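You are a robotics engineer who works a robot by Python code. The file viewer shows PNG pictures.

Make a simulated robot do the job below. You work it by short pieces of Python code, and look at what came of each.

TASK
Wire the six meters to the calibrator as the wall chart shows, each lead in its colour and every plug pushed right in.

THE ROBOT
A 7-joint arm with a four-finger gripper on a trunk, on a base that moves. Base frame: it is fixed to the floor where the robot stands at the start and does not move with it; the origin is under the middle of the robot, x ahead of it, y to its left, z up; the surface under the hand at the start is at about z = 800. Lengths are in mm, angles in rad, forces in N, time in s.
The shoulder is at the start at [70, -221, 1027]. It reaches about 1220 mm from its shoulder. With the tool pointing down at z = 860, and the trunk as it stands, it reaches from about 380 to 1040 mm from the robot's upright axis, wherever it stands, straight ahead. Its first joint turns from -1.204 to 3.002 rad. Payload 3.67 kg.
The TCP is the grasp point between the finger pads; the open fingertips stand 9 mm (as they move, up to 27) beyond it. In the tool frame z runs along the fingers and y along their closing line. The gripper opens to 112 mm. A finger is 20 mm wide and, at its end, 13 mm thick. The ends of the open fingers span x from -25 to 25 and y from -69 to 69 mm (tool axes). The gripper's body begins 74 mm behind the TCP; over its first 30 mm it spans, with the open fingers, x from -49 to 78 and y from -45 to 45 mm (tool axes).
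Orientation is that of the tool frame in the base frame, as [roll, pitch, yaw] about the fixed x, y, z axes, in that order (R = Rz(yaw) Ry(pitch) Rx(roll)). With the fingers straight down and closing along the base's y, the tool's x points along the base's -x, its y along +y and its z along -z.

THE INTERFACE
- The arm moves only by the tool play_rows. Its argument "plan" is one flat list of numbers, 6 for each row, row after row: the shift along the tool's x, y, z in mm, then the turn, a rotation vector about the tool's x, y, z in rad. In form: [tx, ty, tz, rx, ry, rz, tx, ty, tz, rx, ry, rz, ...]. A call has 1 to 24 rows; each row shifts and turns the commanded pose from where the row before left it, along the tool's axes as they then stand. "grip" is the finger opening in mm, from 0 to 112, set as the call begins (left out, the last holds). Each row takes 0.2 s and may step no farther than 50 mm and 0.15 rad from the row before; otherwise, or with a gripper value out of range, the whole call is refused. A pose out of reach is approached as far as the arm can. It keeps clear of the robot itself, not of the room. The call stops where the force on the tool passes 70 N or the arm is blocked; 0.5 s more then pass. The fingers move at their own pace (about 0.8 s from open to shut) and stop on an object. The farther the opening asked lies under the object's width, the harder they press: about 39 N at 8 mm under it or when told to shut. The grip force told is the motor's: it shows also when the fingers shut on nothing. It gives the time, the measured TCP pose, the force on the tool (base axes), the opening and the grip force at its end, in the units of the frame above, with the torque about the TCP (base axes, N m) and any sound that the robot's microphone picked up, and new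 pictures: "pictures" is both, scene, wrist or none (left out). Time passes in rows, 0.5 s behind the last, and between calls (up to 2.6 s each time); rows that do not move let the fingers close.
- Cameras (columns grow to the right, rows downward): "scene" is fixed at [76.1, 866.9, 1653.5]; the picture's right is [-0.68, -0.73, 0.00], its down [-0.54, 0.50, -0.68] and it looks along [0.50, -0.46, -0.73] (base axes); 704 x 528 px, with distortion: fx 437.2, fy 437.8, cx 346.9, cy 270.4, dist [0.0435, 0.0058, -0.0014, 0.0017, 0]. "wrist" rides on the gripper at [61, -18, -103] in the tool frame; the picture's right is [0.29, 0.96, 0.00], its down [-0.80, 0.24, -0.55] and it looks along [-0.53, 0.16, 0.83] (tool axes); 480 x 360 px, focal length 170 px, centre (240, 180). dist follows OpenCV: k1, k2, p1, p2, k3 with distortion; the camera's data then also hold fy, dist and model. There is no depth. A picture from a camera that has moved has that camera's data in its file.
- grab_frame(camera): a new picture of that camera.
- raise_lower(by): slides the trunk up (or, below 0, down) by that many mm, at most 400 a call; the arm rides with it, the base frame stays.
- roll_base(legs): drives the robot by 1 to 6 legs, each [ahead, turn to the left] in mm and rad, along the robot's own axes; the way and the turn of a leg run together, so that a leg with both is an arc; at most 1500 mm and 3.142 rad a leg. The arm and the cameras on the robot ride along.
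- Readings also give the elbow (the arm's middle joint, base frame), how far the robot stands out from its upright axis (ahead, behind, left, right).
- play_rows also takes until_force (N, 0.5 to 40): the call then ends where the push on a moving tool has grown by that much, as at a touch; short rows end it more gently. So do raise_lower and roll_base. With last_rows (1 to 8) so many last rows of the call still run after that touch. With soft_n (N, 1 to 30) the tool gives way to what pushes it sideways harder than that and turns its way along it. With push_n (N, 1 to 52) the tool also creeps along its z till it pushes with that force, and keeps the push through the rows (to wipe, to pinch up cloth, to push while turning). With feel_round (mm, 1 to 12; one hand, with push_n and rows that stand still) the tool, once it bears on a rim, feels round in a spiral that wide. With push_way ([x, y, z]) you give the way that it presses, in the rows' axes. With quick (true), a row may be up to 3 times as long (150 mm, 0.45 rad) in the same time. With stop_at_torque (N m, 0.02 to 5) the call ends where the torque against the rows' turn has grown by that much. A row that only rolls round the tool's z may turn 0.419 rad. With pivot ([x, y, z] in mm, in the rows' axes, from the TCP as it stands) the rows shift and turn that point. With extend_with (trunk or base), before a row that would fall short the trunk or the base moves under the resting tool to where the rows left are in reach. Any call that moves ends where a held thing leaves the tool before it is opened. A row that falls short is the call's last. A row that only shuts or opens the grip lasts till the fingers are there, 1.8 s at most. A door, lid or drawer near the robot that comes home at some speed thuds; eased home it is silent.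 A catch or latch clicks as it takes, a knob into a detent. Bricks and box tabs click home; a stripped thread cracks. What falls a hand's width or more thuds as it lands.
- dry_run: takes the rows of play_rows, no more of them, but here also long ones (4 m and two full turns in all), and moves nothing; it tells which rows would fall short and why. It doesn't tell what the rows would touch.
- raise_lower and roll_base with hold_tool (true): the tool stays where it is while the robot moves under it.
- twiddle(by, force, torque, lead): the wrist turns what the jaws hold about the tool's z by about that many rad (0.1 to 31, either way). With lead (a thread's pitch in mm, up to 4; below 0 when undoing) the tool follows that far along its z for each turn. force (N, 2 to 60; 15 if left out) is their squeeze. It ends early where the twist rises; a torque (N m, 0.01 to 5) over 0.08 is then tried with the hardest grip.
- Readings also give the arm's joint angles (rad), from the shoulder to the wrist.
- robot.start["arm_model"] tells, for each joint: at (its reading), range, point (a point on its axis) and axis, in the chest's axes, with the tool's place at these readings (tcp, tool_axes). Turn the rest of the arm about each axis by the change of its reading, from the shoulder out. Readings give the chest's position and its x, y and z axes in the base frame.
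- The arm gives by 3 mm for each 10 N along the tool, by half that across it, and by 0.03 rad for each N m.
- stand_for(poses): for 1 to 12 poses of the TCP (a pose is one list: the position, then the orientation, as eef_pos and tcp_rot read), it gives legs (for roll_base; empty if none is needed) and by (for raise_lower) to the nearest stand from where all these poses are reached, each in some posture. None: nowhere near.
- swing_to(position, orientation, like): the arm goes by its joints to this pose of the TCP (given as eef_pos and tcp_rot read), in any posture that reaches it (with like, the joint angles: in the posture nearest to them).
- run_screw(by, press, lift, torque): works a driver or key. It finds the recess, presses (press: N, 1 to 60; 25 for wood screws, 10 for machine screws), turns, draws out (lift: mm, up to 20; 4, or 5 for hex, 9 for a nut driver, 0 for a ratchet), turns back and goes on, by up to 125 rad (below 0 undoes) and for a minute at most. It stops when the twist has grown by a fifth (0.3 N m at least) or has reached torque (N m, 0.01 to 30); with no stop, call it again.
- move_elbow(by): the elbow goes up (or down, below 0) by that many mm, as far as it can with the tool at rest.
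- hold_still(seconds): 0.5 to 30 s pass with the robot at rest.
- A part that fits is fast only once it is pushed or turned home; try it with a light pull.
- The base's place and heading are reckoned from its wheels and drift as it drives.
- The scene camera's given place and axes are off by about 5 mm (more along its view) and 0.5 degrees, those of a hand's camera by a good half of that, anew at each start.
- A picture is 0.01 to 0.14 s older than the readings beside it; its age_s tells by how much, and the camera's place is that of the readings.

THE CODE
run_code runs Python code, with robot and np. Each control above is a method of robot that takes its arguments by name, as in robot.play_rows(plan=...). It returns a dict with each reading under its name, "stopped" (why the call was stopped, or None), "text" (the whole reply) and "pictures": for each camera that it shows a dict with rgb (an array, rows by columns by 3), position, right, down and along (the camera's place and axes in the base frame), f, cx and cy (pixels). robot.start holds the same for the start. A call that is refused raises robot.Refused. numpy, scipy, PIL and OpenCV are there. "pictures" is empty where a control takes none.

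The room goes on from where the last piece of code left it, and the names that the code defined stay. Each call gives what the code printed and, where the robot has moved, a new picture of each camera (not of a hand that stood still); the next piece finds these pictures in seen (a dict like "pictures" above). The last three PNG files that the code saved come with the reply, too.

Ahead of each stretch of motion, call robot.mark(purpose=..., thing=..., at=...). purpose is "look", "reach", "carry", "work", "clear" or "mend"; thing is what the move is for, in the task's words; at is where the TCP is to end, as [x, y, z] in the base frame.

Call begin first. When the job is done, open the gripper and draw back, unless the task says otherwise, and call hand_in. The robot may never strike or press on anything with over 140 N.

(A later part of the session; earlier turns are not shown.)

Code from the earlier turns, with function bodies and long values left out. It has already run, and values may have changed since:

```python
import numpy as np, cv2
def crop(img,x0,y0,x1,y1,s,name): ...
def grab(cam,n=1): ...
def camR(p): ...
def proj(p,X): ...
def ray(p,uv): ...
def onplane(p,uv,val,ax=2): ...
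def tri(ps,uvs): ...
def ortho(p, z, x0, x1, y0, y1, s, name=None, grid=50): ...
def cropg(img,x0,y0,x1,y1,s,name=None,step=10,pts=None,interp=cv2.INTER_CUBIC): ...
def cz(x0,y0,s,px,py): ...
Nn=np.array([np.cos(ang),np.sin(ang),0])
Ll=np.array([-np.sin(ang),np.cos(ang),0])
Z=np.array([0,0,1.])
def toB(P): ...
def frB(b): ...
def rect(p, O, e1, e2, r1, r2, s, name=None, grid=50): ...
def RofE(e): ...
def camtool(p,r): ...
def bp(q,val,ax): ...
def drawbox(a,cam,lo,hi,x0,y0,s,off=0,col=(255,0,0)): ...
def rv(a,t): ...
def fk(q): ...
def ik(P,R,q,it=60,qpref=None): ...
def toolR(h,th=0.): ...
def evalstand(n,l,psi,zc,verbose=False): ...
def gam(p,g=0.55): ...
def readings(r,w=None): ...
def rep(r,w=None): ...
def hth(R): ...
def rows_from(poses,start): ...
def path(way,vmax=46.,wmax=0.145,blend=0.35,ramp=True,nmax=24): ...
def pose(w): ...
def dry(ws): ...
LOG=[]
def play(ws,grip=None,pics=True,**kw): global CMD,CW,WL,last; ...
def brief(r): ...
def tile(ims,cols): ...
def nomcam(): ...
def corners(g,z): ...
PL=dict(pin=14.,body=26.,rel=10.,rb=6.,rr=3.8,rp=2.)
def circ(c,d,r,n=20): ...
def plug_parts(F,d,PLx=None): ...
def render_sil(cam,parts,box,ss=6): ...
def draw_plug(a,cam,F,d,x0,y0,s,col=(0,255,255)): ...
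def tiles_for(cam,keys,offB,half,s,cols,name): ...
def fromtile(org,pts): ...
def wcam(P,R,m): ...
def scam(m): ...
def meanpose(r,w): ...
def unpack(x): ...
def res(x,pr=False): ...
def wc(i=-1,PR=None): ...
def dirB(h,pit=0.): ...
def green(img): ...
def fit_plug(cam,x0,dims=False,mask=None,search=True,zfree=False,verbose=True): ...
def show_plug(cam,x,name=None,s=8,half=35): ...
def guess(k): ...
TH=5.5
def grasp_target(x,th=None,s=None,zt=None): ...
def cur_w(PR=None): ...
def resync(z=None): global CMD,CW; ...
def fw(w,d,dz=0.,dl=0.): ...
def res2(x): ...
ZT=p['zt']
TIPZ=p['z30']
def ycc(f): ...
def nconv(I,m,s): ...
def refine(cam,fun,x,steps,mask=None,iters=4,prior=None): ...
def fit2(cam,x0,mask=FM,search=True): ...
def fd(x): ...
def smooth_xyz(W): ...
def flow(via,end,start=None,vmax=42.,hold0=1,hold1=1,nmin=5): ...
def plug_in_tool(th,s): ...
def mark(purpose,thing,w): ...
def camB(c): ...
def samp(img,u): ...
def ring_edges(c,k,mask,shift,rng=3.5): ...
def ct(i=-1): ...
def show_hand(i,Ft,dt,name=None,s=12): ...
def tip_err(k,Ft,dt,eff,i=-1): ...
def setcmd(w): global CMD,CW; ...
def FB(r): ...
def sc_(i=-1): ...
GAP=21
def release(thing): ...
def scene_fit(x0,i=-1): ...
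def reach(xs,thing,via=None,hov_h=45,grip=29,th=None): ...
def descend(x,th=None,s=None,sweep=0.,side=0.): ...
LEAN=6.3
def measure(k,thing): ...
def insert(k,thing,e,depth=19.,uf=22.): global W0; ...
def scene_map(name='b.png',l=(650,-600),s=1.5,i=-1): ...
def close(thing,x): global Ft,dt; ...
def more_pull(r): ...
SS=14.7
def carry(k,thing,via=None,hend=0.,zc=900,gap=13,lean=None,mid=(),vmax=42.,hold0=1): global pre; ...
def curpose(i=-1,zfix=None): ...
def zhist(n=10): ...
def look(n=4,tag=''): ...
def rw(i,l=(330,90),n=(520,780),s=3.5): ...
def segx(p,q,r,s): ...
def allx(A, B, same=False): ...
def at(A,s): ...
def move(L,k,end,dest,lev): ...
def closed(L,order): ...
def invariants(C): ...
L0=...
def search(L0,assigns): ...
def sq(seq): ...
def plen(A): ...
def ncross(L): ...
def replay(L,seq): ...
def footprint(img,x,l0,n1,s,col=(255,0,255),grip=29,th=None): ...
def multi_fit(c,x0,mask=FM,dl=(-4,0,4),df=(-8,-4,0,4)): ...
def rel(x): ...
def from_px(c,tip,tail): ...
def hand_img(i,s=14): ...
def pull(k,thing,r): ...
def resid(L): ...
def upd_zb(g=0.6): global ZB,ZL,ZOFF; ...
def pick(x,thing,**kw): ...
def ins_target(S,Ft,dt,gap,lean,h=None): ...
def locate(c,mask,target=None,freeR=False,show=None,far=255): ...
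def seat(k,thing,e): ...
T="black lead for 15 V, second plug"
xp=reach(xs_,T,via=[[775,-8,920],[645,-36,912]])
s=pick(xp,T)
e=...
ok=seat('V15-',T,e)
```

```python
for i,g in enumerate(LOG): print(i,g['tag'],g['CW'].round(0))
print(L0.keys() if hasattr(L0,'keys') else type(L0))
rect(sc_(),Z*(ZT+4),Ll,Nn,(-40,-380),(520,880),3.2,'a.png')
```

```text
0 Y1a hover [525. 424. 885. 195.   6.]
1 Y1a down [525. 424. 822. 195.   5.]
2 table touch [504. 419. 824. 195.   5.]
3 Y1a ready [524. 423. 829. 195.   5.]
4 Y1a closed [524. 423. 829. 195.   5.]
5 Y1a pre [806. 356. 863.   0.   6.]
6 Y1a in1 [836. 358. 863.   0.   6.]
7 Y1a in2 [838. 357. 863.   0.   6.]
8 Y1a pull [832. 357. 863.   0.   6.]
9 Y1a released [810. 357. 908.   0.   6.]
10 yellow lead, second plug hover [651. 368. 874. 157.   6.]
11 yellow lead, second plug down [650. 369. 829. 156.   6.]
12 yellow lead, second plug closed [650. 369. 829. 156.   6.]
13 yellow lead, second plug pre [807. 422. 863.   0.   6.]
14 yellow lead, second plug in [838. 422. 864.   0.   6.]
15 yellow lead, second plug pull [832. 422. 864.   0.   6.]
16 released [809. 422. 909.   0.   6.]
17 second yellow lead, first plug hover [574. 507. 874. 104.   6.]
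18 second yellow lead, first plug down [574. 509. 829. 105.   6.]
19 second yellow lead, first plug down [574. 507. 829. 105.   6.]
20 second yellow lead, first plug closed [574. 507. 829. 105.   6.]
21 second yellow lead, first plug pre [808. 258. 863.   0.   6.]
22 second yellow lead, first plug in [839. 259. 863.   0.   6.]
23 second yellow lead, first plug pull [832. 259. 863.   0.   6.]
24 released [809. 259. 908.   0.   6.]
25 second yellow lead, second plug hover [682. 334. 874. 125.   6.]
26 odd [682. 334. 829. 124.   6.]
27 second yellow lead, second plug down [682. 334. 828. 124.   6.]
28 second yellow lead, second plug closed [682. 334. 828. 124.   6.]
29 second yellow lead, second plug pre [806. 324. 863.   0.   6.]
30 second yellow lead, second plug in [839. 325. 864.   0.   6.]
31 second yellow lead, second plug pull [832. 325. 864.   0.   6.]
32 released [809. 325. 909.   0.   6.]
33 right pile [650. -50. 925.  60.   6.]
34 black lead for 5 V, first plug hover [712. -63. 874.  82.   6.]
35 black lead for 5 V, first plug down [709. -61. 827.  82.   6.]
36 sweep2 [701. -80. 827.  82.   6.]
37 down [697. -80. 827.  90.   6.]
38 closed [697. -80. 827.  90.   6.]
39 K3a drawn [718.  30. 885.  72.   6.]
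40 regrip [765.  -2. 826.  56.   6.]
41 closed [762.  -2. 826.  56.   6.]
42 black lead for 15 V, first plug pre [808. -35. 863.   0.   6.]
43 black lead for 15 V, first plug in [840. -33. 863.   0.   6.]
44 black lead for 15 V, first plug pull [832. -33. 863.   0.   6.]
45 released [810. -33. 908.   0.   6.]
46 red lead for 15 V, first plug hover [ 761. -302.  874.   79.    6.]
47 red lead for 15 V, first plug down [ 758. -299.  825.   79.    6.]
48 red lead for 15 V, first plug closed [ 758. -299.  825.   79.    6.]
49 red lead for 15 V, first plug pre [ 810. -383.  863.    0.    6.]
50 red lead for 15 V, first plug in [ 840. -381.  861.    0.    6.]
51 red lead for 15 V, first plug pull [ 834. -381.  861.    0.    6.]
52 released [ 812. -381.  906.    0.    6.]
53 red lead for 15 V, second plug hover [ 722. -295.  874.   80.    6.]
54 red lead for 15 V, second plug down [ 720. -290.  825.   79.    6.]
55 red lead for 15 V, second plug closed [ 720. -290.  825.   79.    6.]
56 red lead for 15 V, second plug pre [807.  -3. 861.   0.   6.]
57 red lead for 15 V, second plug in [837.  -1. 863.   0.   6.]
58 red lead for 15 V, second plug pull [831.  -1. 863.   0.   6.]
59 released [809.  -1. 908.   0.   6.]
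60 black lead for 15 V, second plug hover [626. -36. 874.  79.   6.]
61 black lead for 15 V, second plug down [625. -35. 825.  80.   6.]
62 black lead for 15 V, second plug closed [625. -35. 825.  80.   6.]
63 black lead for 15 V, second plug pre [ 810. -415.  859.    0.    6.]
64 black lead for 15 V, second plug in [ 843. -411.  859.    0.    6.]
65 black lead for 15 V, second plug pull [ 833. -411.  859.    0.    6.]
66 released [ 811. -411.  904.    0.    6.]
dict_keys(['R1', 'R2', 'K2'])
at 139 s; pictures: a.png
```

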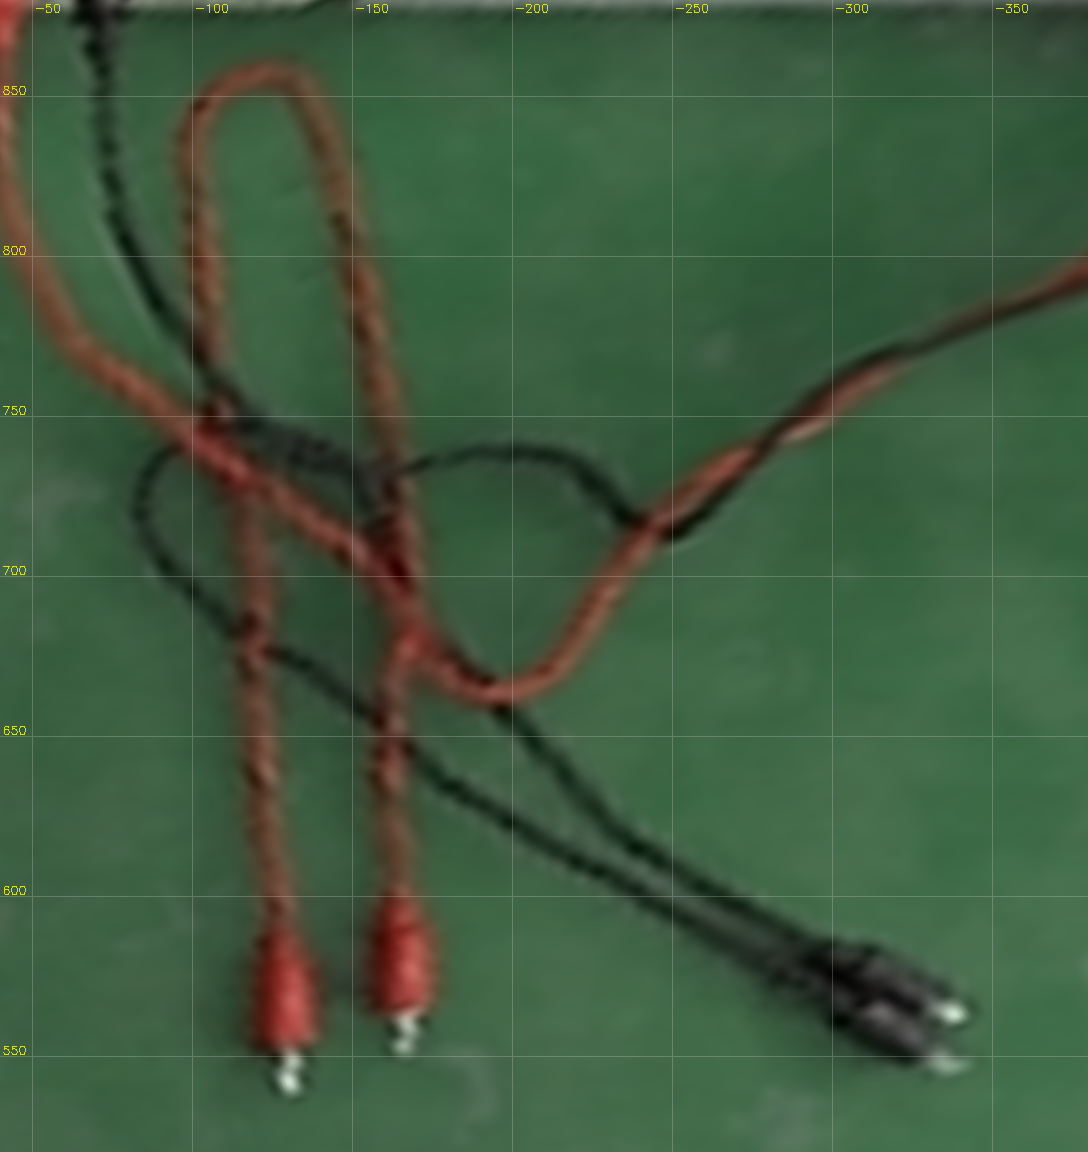

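```python
rect(wc(60),Z*(ZT+4),Ll,Nn,(20,-340),(520,880),3,'a.png')
rect(wc(53),Z*(ZT+4),Ll,Nn,(20,-340),(520,880),3,'b.png')
rect(wc(33),Z*(ZT+4),Ll,Nn,(20,-340),(520,880),3,'c.png')
```

```text
at 139 s; pictures: a.png, b.png, c.png
```

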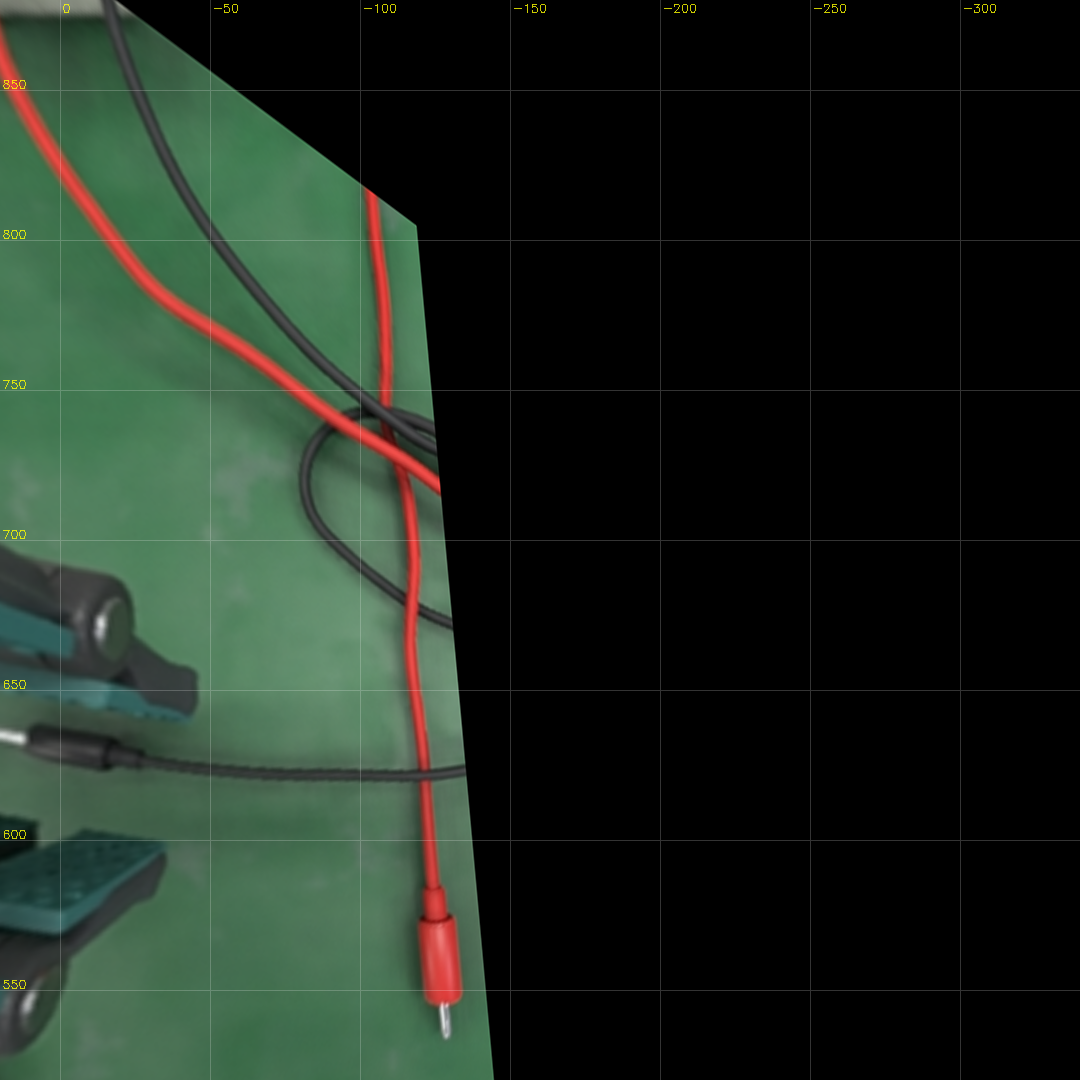

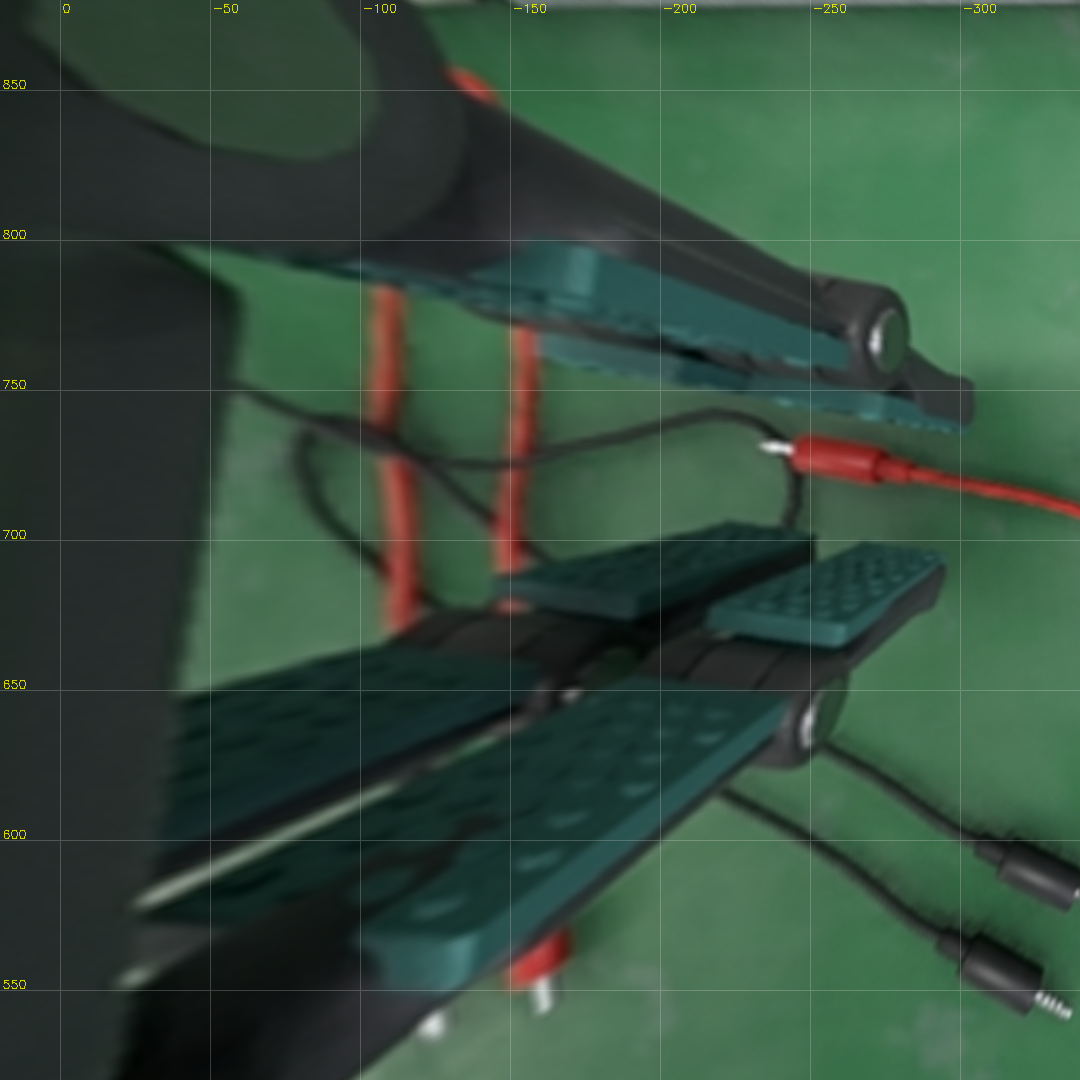

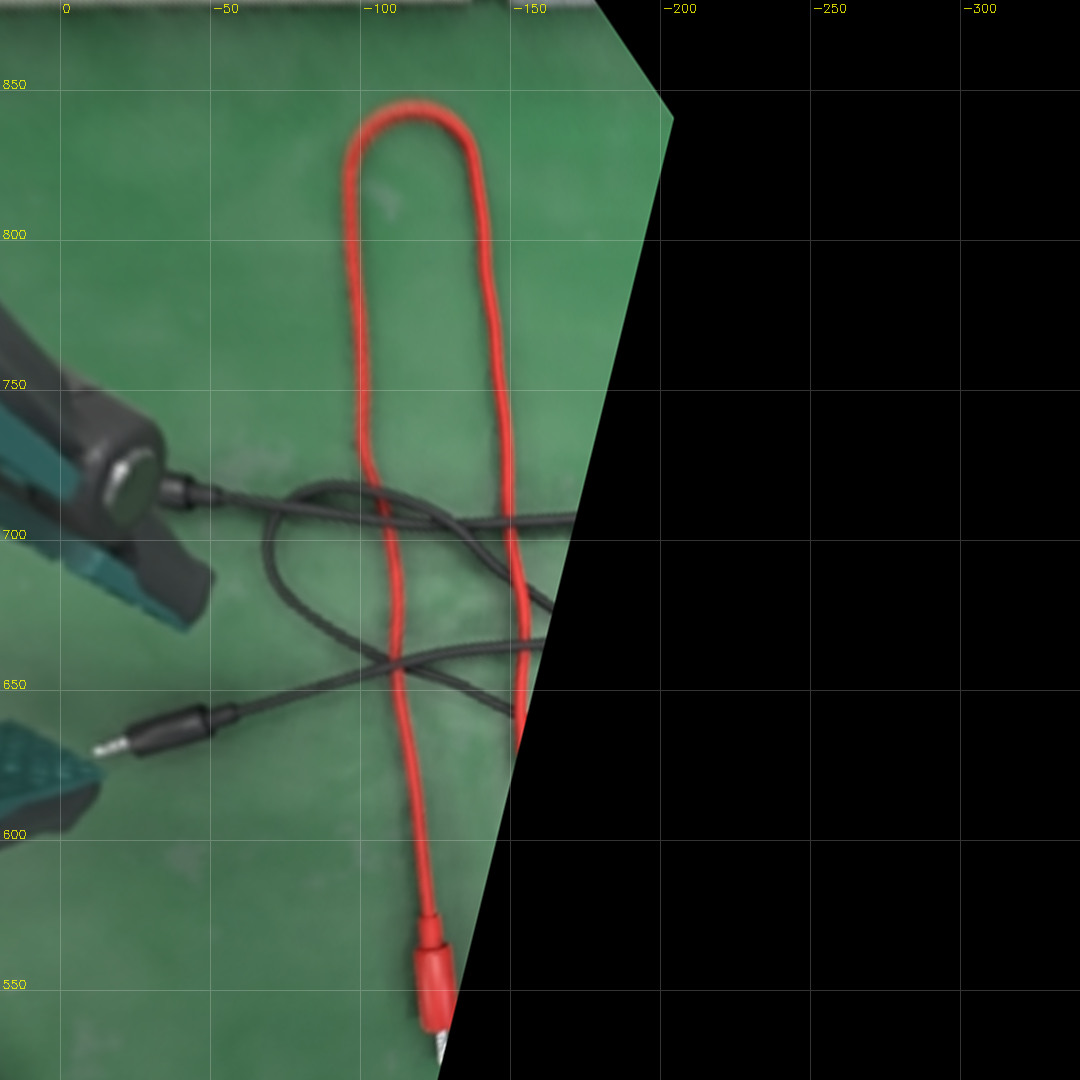

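```python
T="red lead for 30 V, first plug"
xs_=scene_fit([563,-166,180])
xs_[2]=xs_[2]%360
xs_=xs_+np.array([-4,2,0])*0.5
print(xs_)
xp=reach(xs_,T,via=[[760,-385,935],[640,-205,925]],grip=25)
print(last['joint_angles'] if 'joint_angles' in last else last.keys())
rect(wc(),Z*(ZT+4),Ll,Nn,(-40,-380),(480,780),3.2,'b.png')
```

```text
plug [ 565.29 -164.28  189.01] 0.13
[ 563.29349175 -163.28087829  189.00593665]
{'clock': 143.9, 'wrist_force': [-0.8, -0.3, 0.8], 'moment': [-0.05, -0.01, 0.05], 'finger_gap': 25.1, 'gripper_force': 0.1, 'joint angles': [2.943, 0.347, -0.393, 2.328, -0.436, -0.635, -2.862], 'stopped': None} B [ 607.6 -158.8  878.2]
["joints allow a turn about the tool's z of: [2.967, -0.175]"]
plug [ 563.64 -162.01  182.91] 0.061
corr [ -2.   -2.3 -48.8  -5.9  -0.2]
dict_keys(['stopped', 'text', 'clock', 'eef_pos', 'tcp_rot', 'wrist_force', 'moment', 'finger_gap', 'gripper_force', 'joint angles', 'elbow', "joints allow a turn about the tool's z of", 'trunk travel left (down, up)', 'robot x, y, heading', 'stands out', 'chest position', 'chest axes', 'pictures'])
at 144 s; pictures: scene, wrist, a.png, b.png
```

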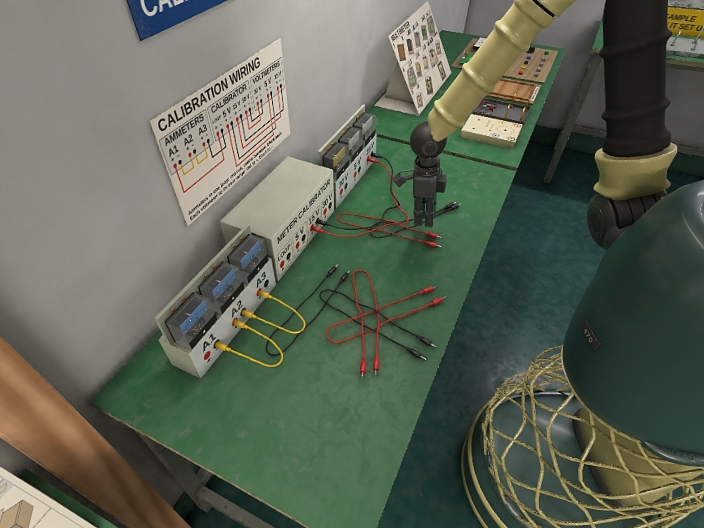

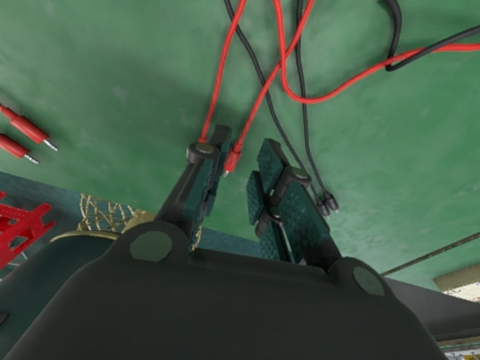

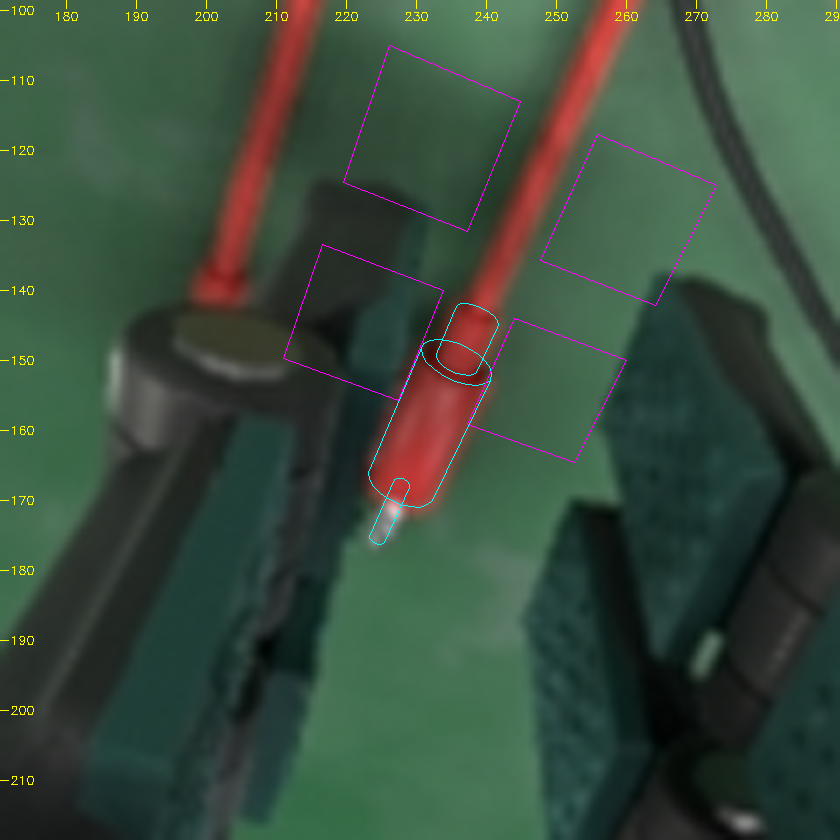

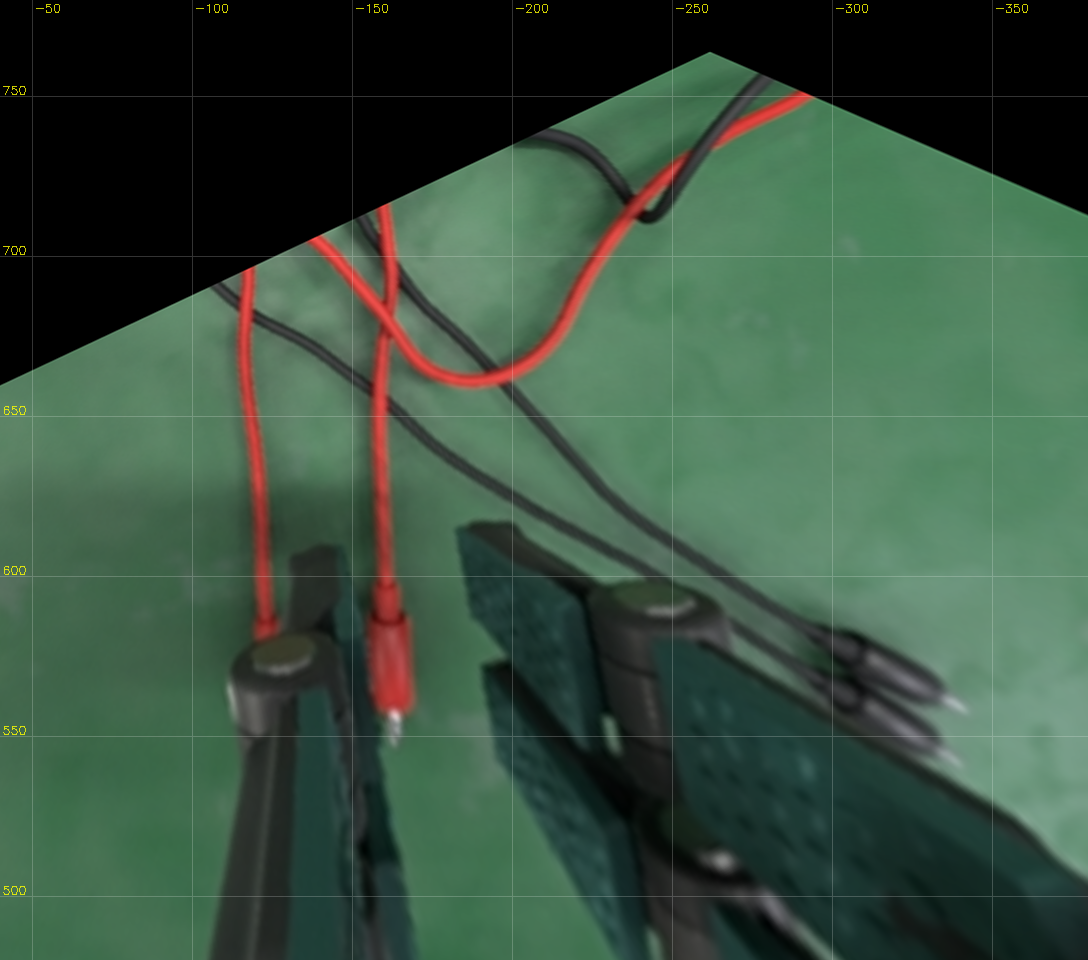

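```python
s=pick(xp,T); print(s, last['joint angles'])
```

```text
down F (array([-2.5, -0. ,  2.6]), array([ 0.07, -0.02,  0.01])) z 829.8 cmd [ 602.9 -159.   825.1  183.1    5.5]
plug [ 562.61 -162.56  182.9 ] 0.055
s 13.15 lat 0.72 dh -0.1
closed 12.7 33.3 (array([0.1, 0.1, 0.5]), array([0.01, 0.03, 0.02]))
13.14819697601878 [2.845, 0.365, -0.408, 2.346, -0.431, -0.513, -2.782]
at 146 s; pictures: scene, wrist, c.png
```

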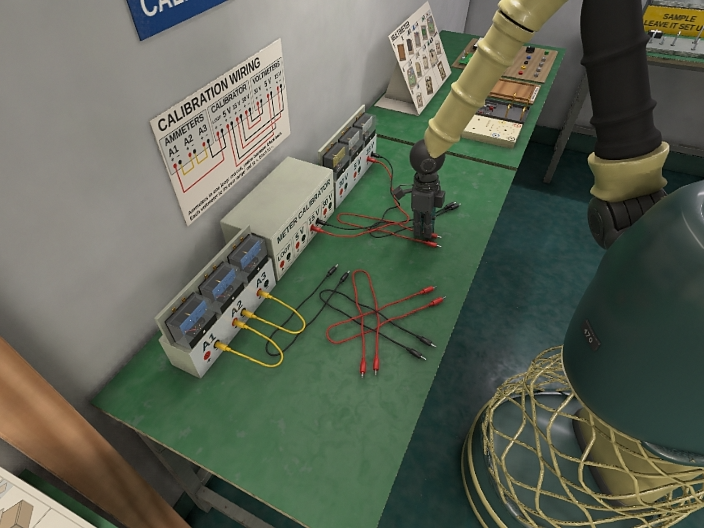

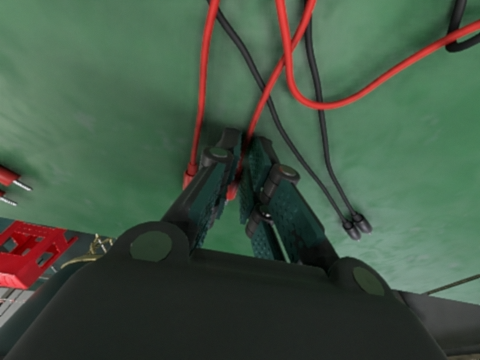

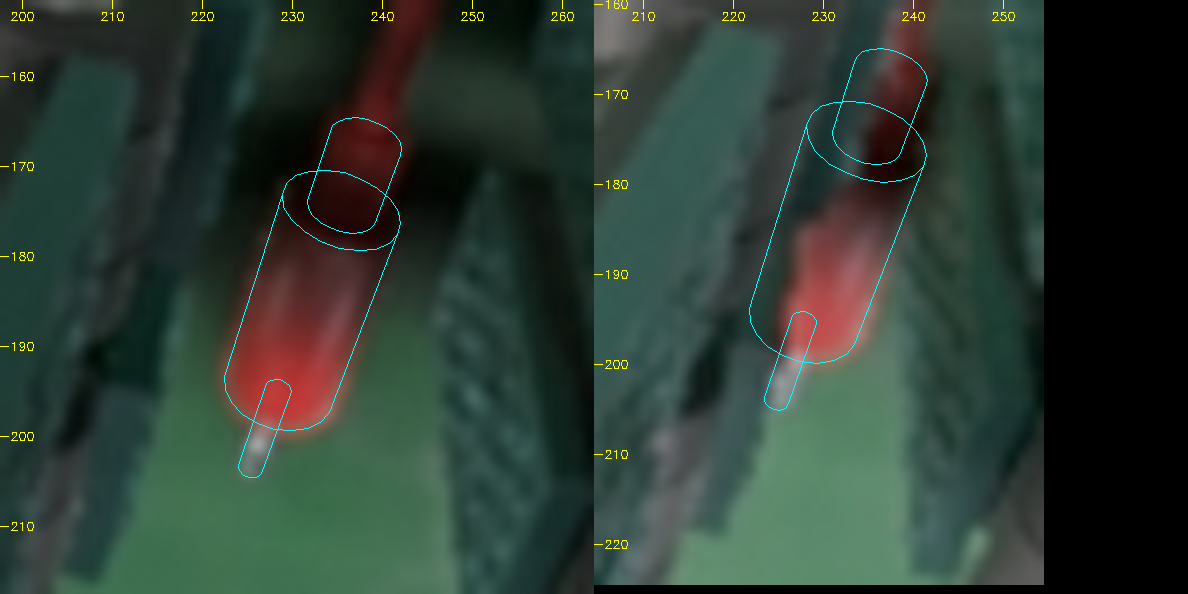

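```python
e=carry('V30+',T,via=[[565,-161,860],[545,-163,912],[650,-176,940],[783,-185,908]],hold0=2)
scene_map(l=(200,-600),s=2)
```

```text
{'clock': 151.0, 'wrist_force': [0.2, 0.3, -0.6], 'moment': [-0.02, 0.0, -0.01], 'finger_gap': 12.7, 'gripper_force': 33.6, 'joint angles': [2.328, -0.126, -0.874, 1.953, 1.004, -0.822, -0.86], 'stopped': None} B [ 812.3 -186.2  862.7]
["joints allow a turn about the tool's z of: [4.014, -3.84]"]
rings {'C5-': 48, 'C15+': 35, 'C15-': 40, 'V30+': 25, 'V5+': 48, 'V5-': 48, 'V15+': 21} eff [ 1.54 -0.34 -0.78] sd [0.23 0.39 0.24] rms 0.4
tip err [11.74  0.4   0.85] dir [1.    0.007 0.008]
at 151 s; pictures: scene, wrist, a.png, b.png
```

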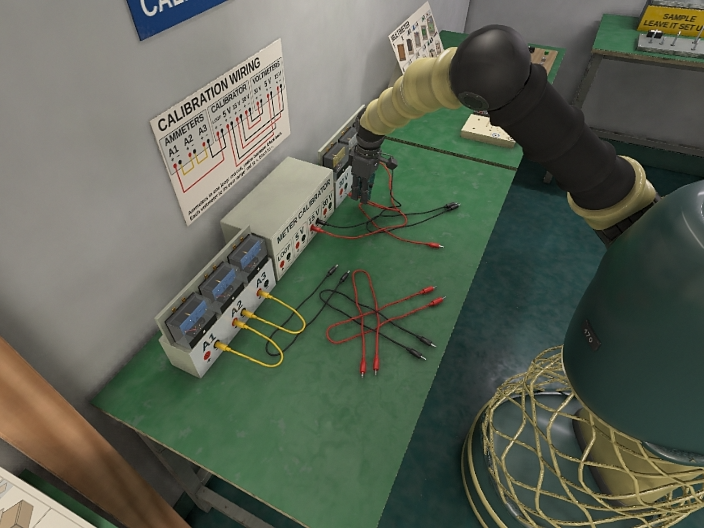

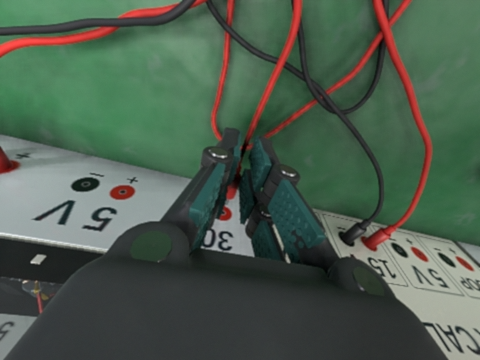

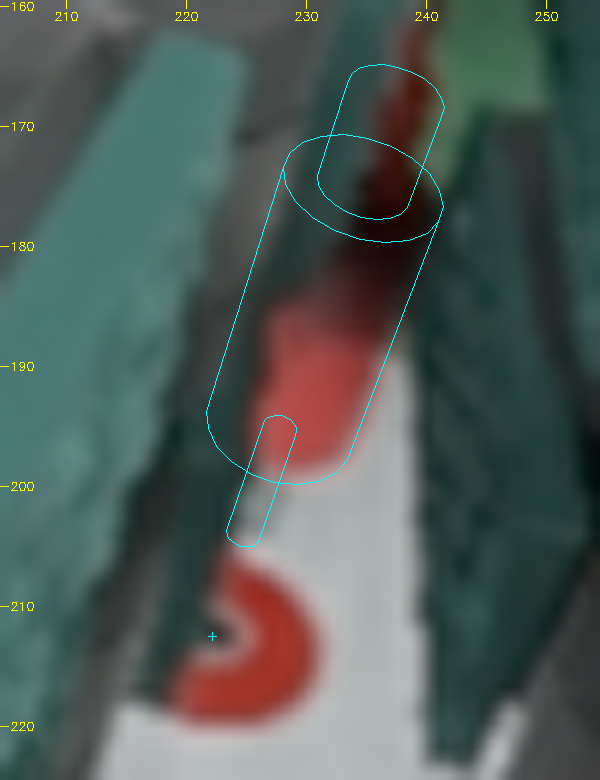

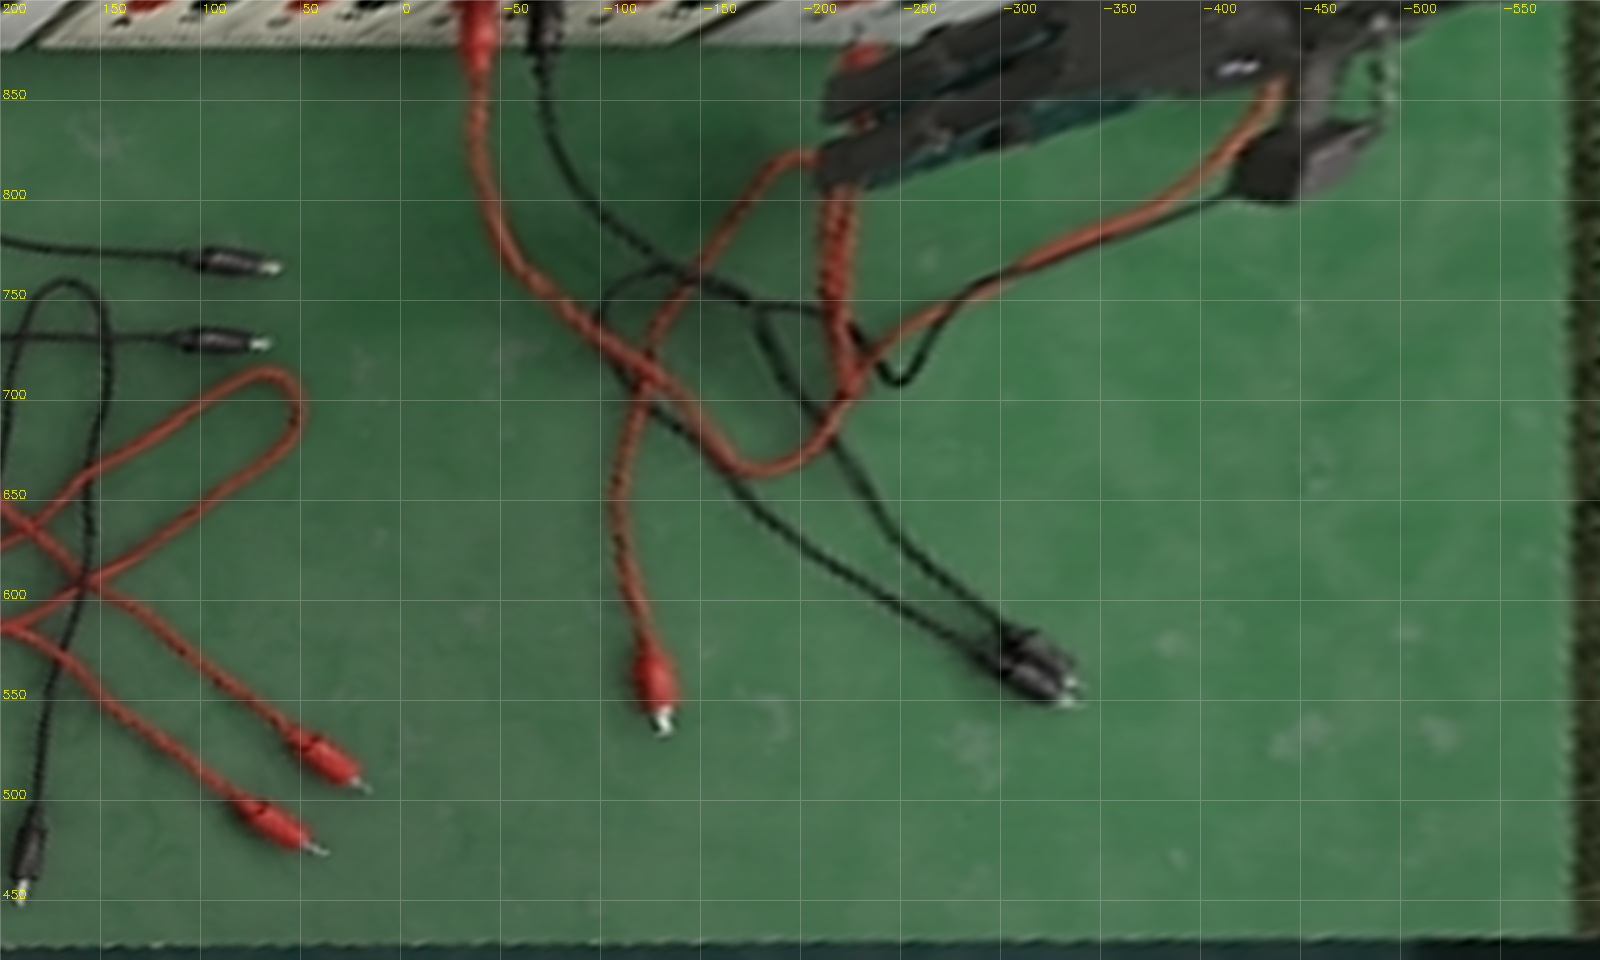

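```python
ok=seat('V30+',T,e)
print(ok)
if ok:
    release(T); look(4,'released')
scene_map(l=(200,-600),s=2)
```

```text
push (array([-15. ,   1.3,   2.1]), array([0.04, 0.24, 0.01])) heard ['heard: snap']
depth [15.9 -0.   4.7  0.1 -0.8]
pull (array([ 6.1, -0.4,  0.1]), array([-0.03, -0.16, -0.04])) []
rings {'C5-': 48, 'C15+': 34, 'C15-': 40, 'C30+': 25, 'V5+': 48, 'V5-': 48} eff [ 0.54 -1.18 -0.74] sd [0.28 0.4  0.27] rms 0.41
seated [-13.84   0.69  -0.75]
True
at 156 s; pictures: scene, wrist, c.png, b.png
```

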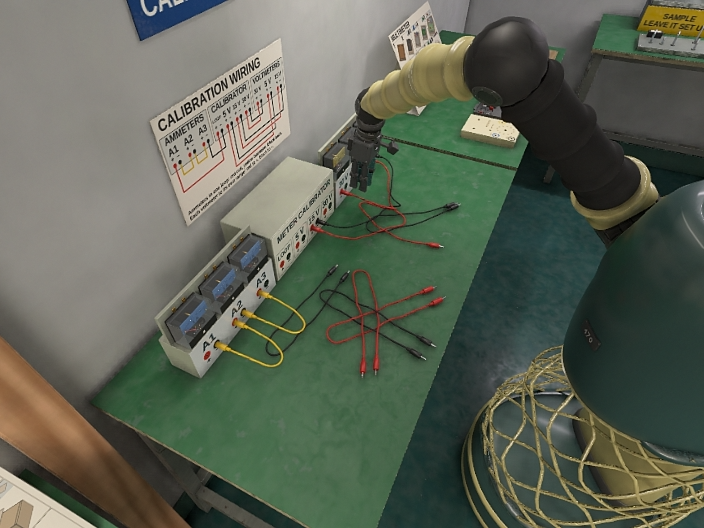

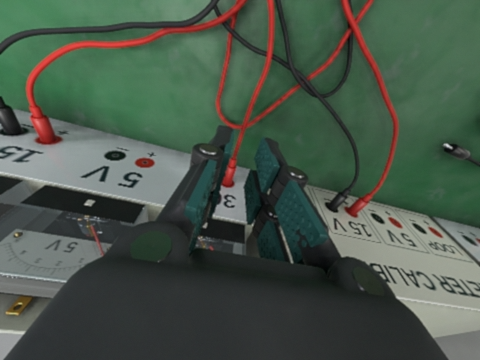

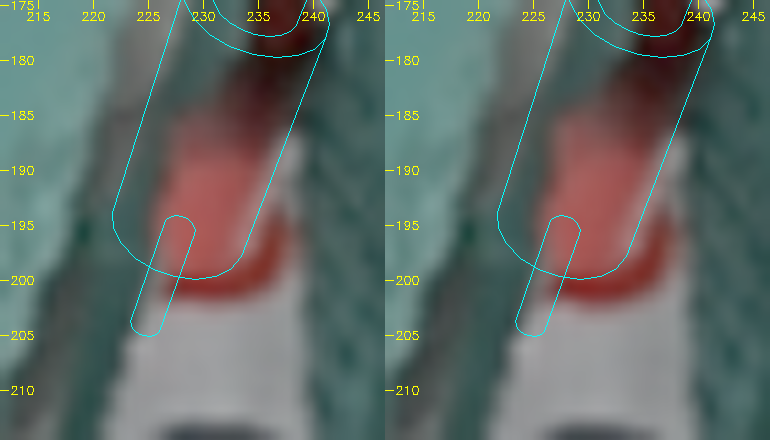

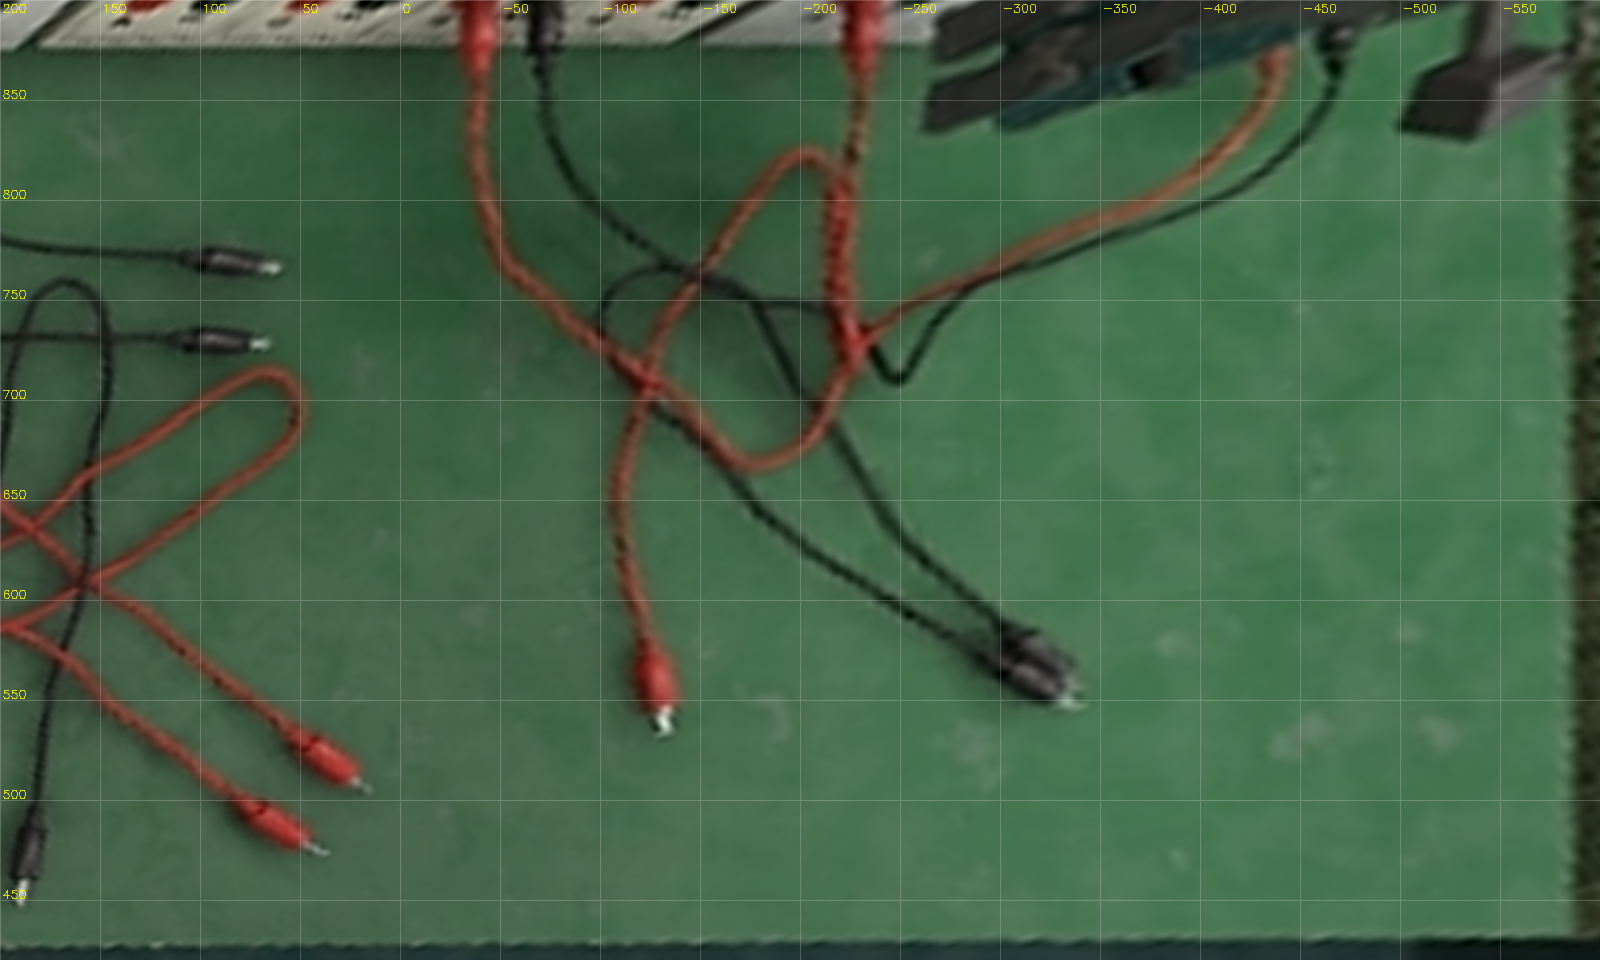

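```python
T="red lead for 30 V, second plug"
xs_=scene_fit([548,-130,194])
xs_[2]=min(xs_[2]%360,193)
xs_=xs_+np.array([-3,2,0])
print(xs_)
xp=reach(xs_,T,via=[[760,-176,930],[630,-132,915]],grip=29)
rect(wc(),Z*(ZT+4),Ll,Nn,(-40,-380),(480,780),3.2,'b.png')
```

```text
plug [ 546.53 -127.47  200.44] 0.128
[ 543.53327505 -125.47110023  193.        ]
{'clock': 160.9, 'wrist_force': [-0.7, -0.1, -0.6], 'moment': [-0.03, 0.02, -0.01], 'finger_gap': 29.2, 'gripper_force': 0.0, 'joint angles': [2.937, 0.337, -0.293, 2.368, -0.464, -0.623, -2.812], 'stopped': None} B [ 587.7 -117.1  876.5]
["joints allow a turn about the tool's z of: [2.793, -0.349]"]
plug [ 544.35 -127.72  191.65] 0.05
corr [ -1.6  -2.7 -48.8  -1.7  -0.1]
at 161 s; pictures: scene, wrist, a.png, b.png
```

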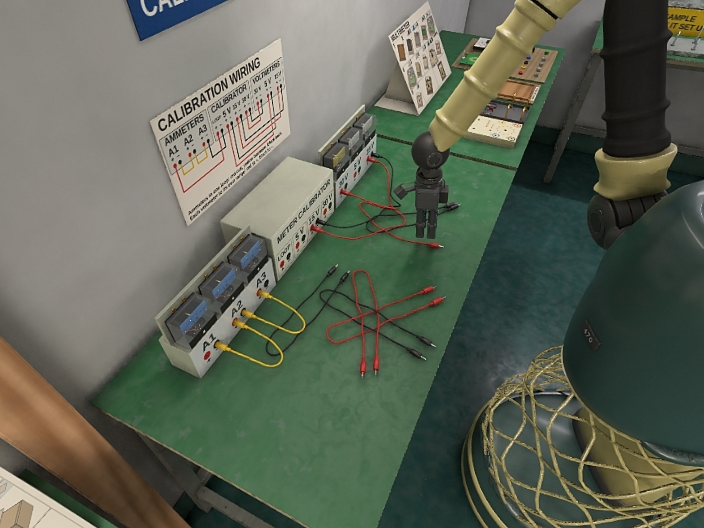

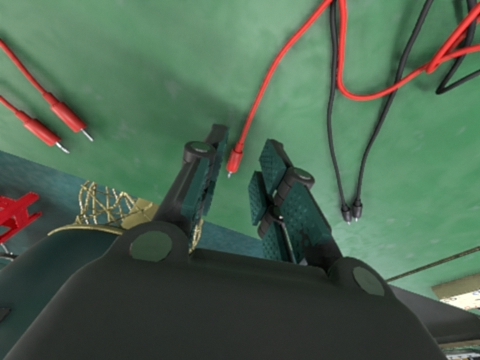

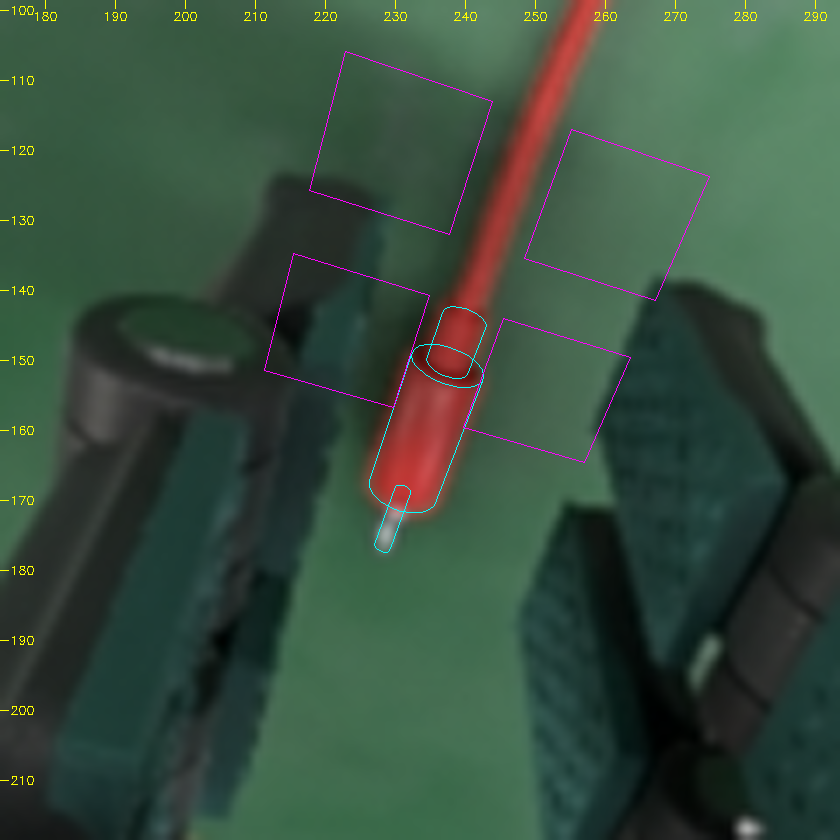

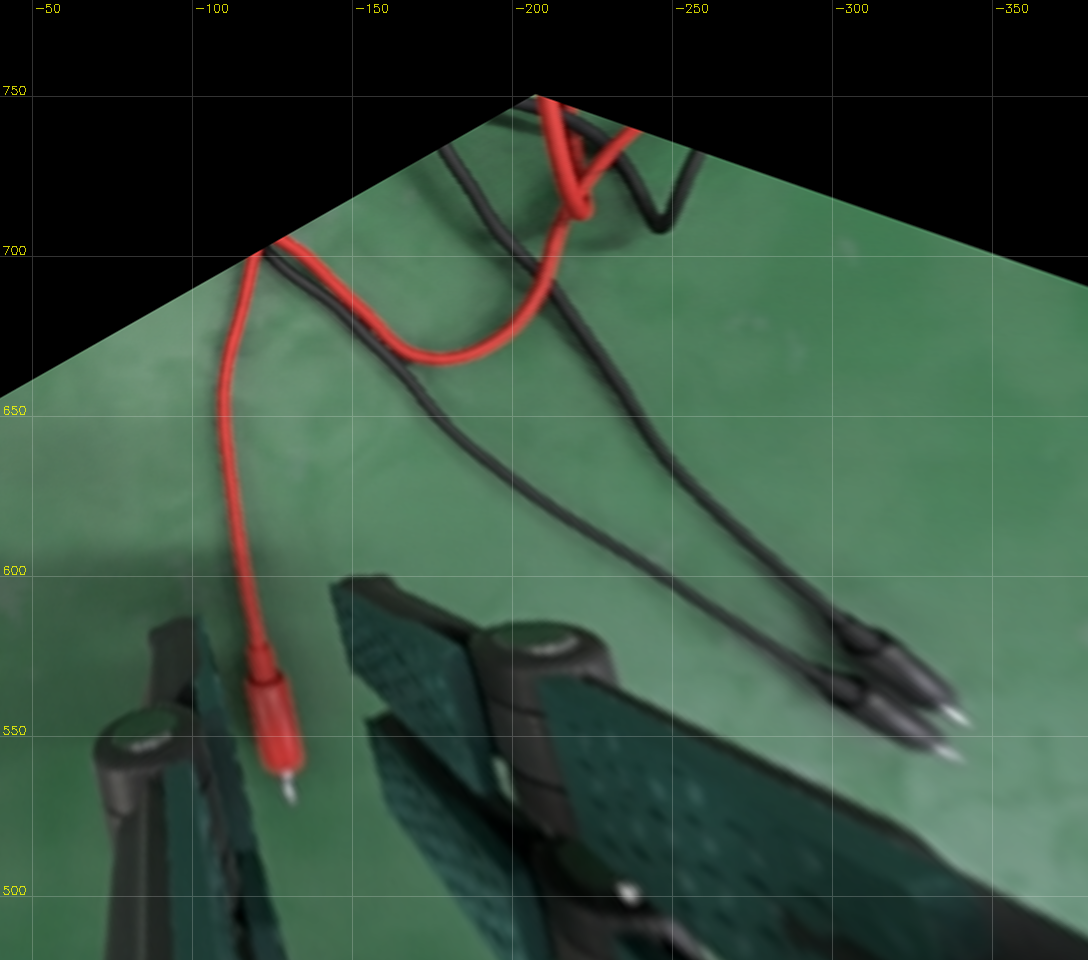

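```python
s=pick(xp,T); print(s, last['joint angles'])
if s:
    e=carry('C30+',T,via=[[582,-119,865],[610,-112,915],[700,-95,930],[783,-83,908]],hold0=1)
    scene_map(l=(200,-600),s=2)
```

```text
down F (array([ 0.4, -0.1,  3.6]), array([-0.01, -0.08,  0.02])) z 830.2 cmd [ 583.  -118.7  824.7  191.3    5.5]
plug [ 544.8  -127.74  192.02] 0.05
s 12.55 lat -0.95 dh 0.5
closed 12.4 33.7 (array([ 0.7, -0.7,  0.8]), array([-0.01,  0.  ,  0.02]))
12.552794542213174 [2.838, 0.358, -0.304, 2.386, -0.517, -0.501, -2.749]
{'clock': 168.5, 'wrist_force': [-0.2, 0.3, 0.5], 'moment': [0.02, -0.01, -0.02], 'finger_gap': 12.4, 'gripper_force': 33.5, 'joint angles': [2.407, -0.176, -0.672, 1.943, 0.866, -0.733, -0.59], 'stopped': None} B [812.5 -80.4 864.1]
["joints allow a turn about the tool's z of: [1.222, -4.014]"]
rings {'L+': 48, 'L-': 48, 'C5+': 48, 'C5-': 10, 'C30+': 25, 'V30+': 40, 'V30-': 48, 'V5+': 12} eff [ 0.53 -0.68 -1.04] sd [0.26 0.38 0.27] rms 0.44
tip err [12.03  0.69  0.08] dir [1.    0.004 0.011]
at 168 s; pictures: scene, wrist, c.png, a.png, b.png
```

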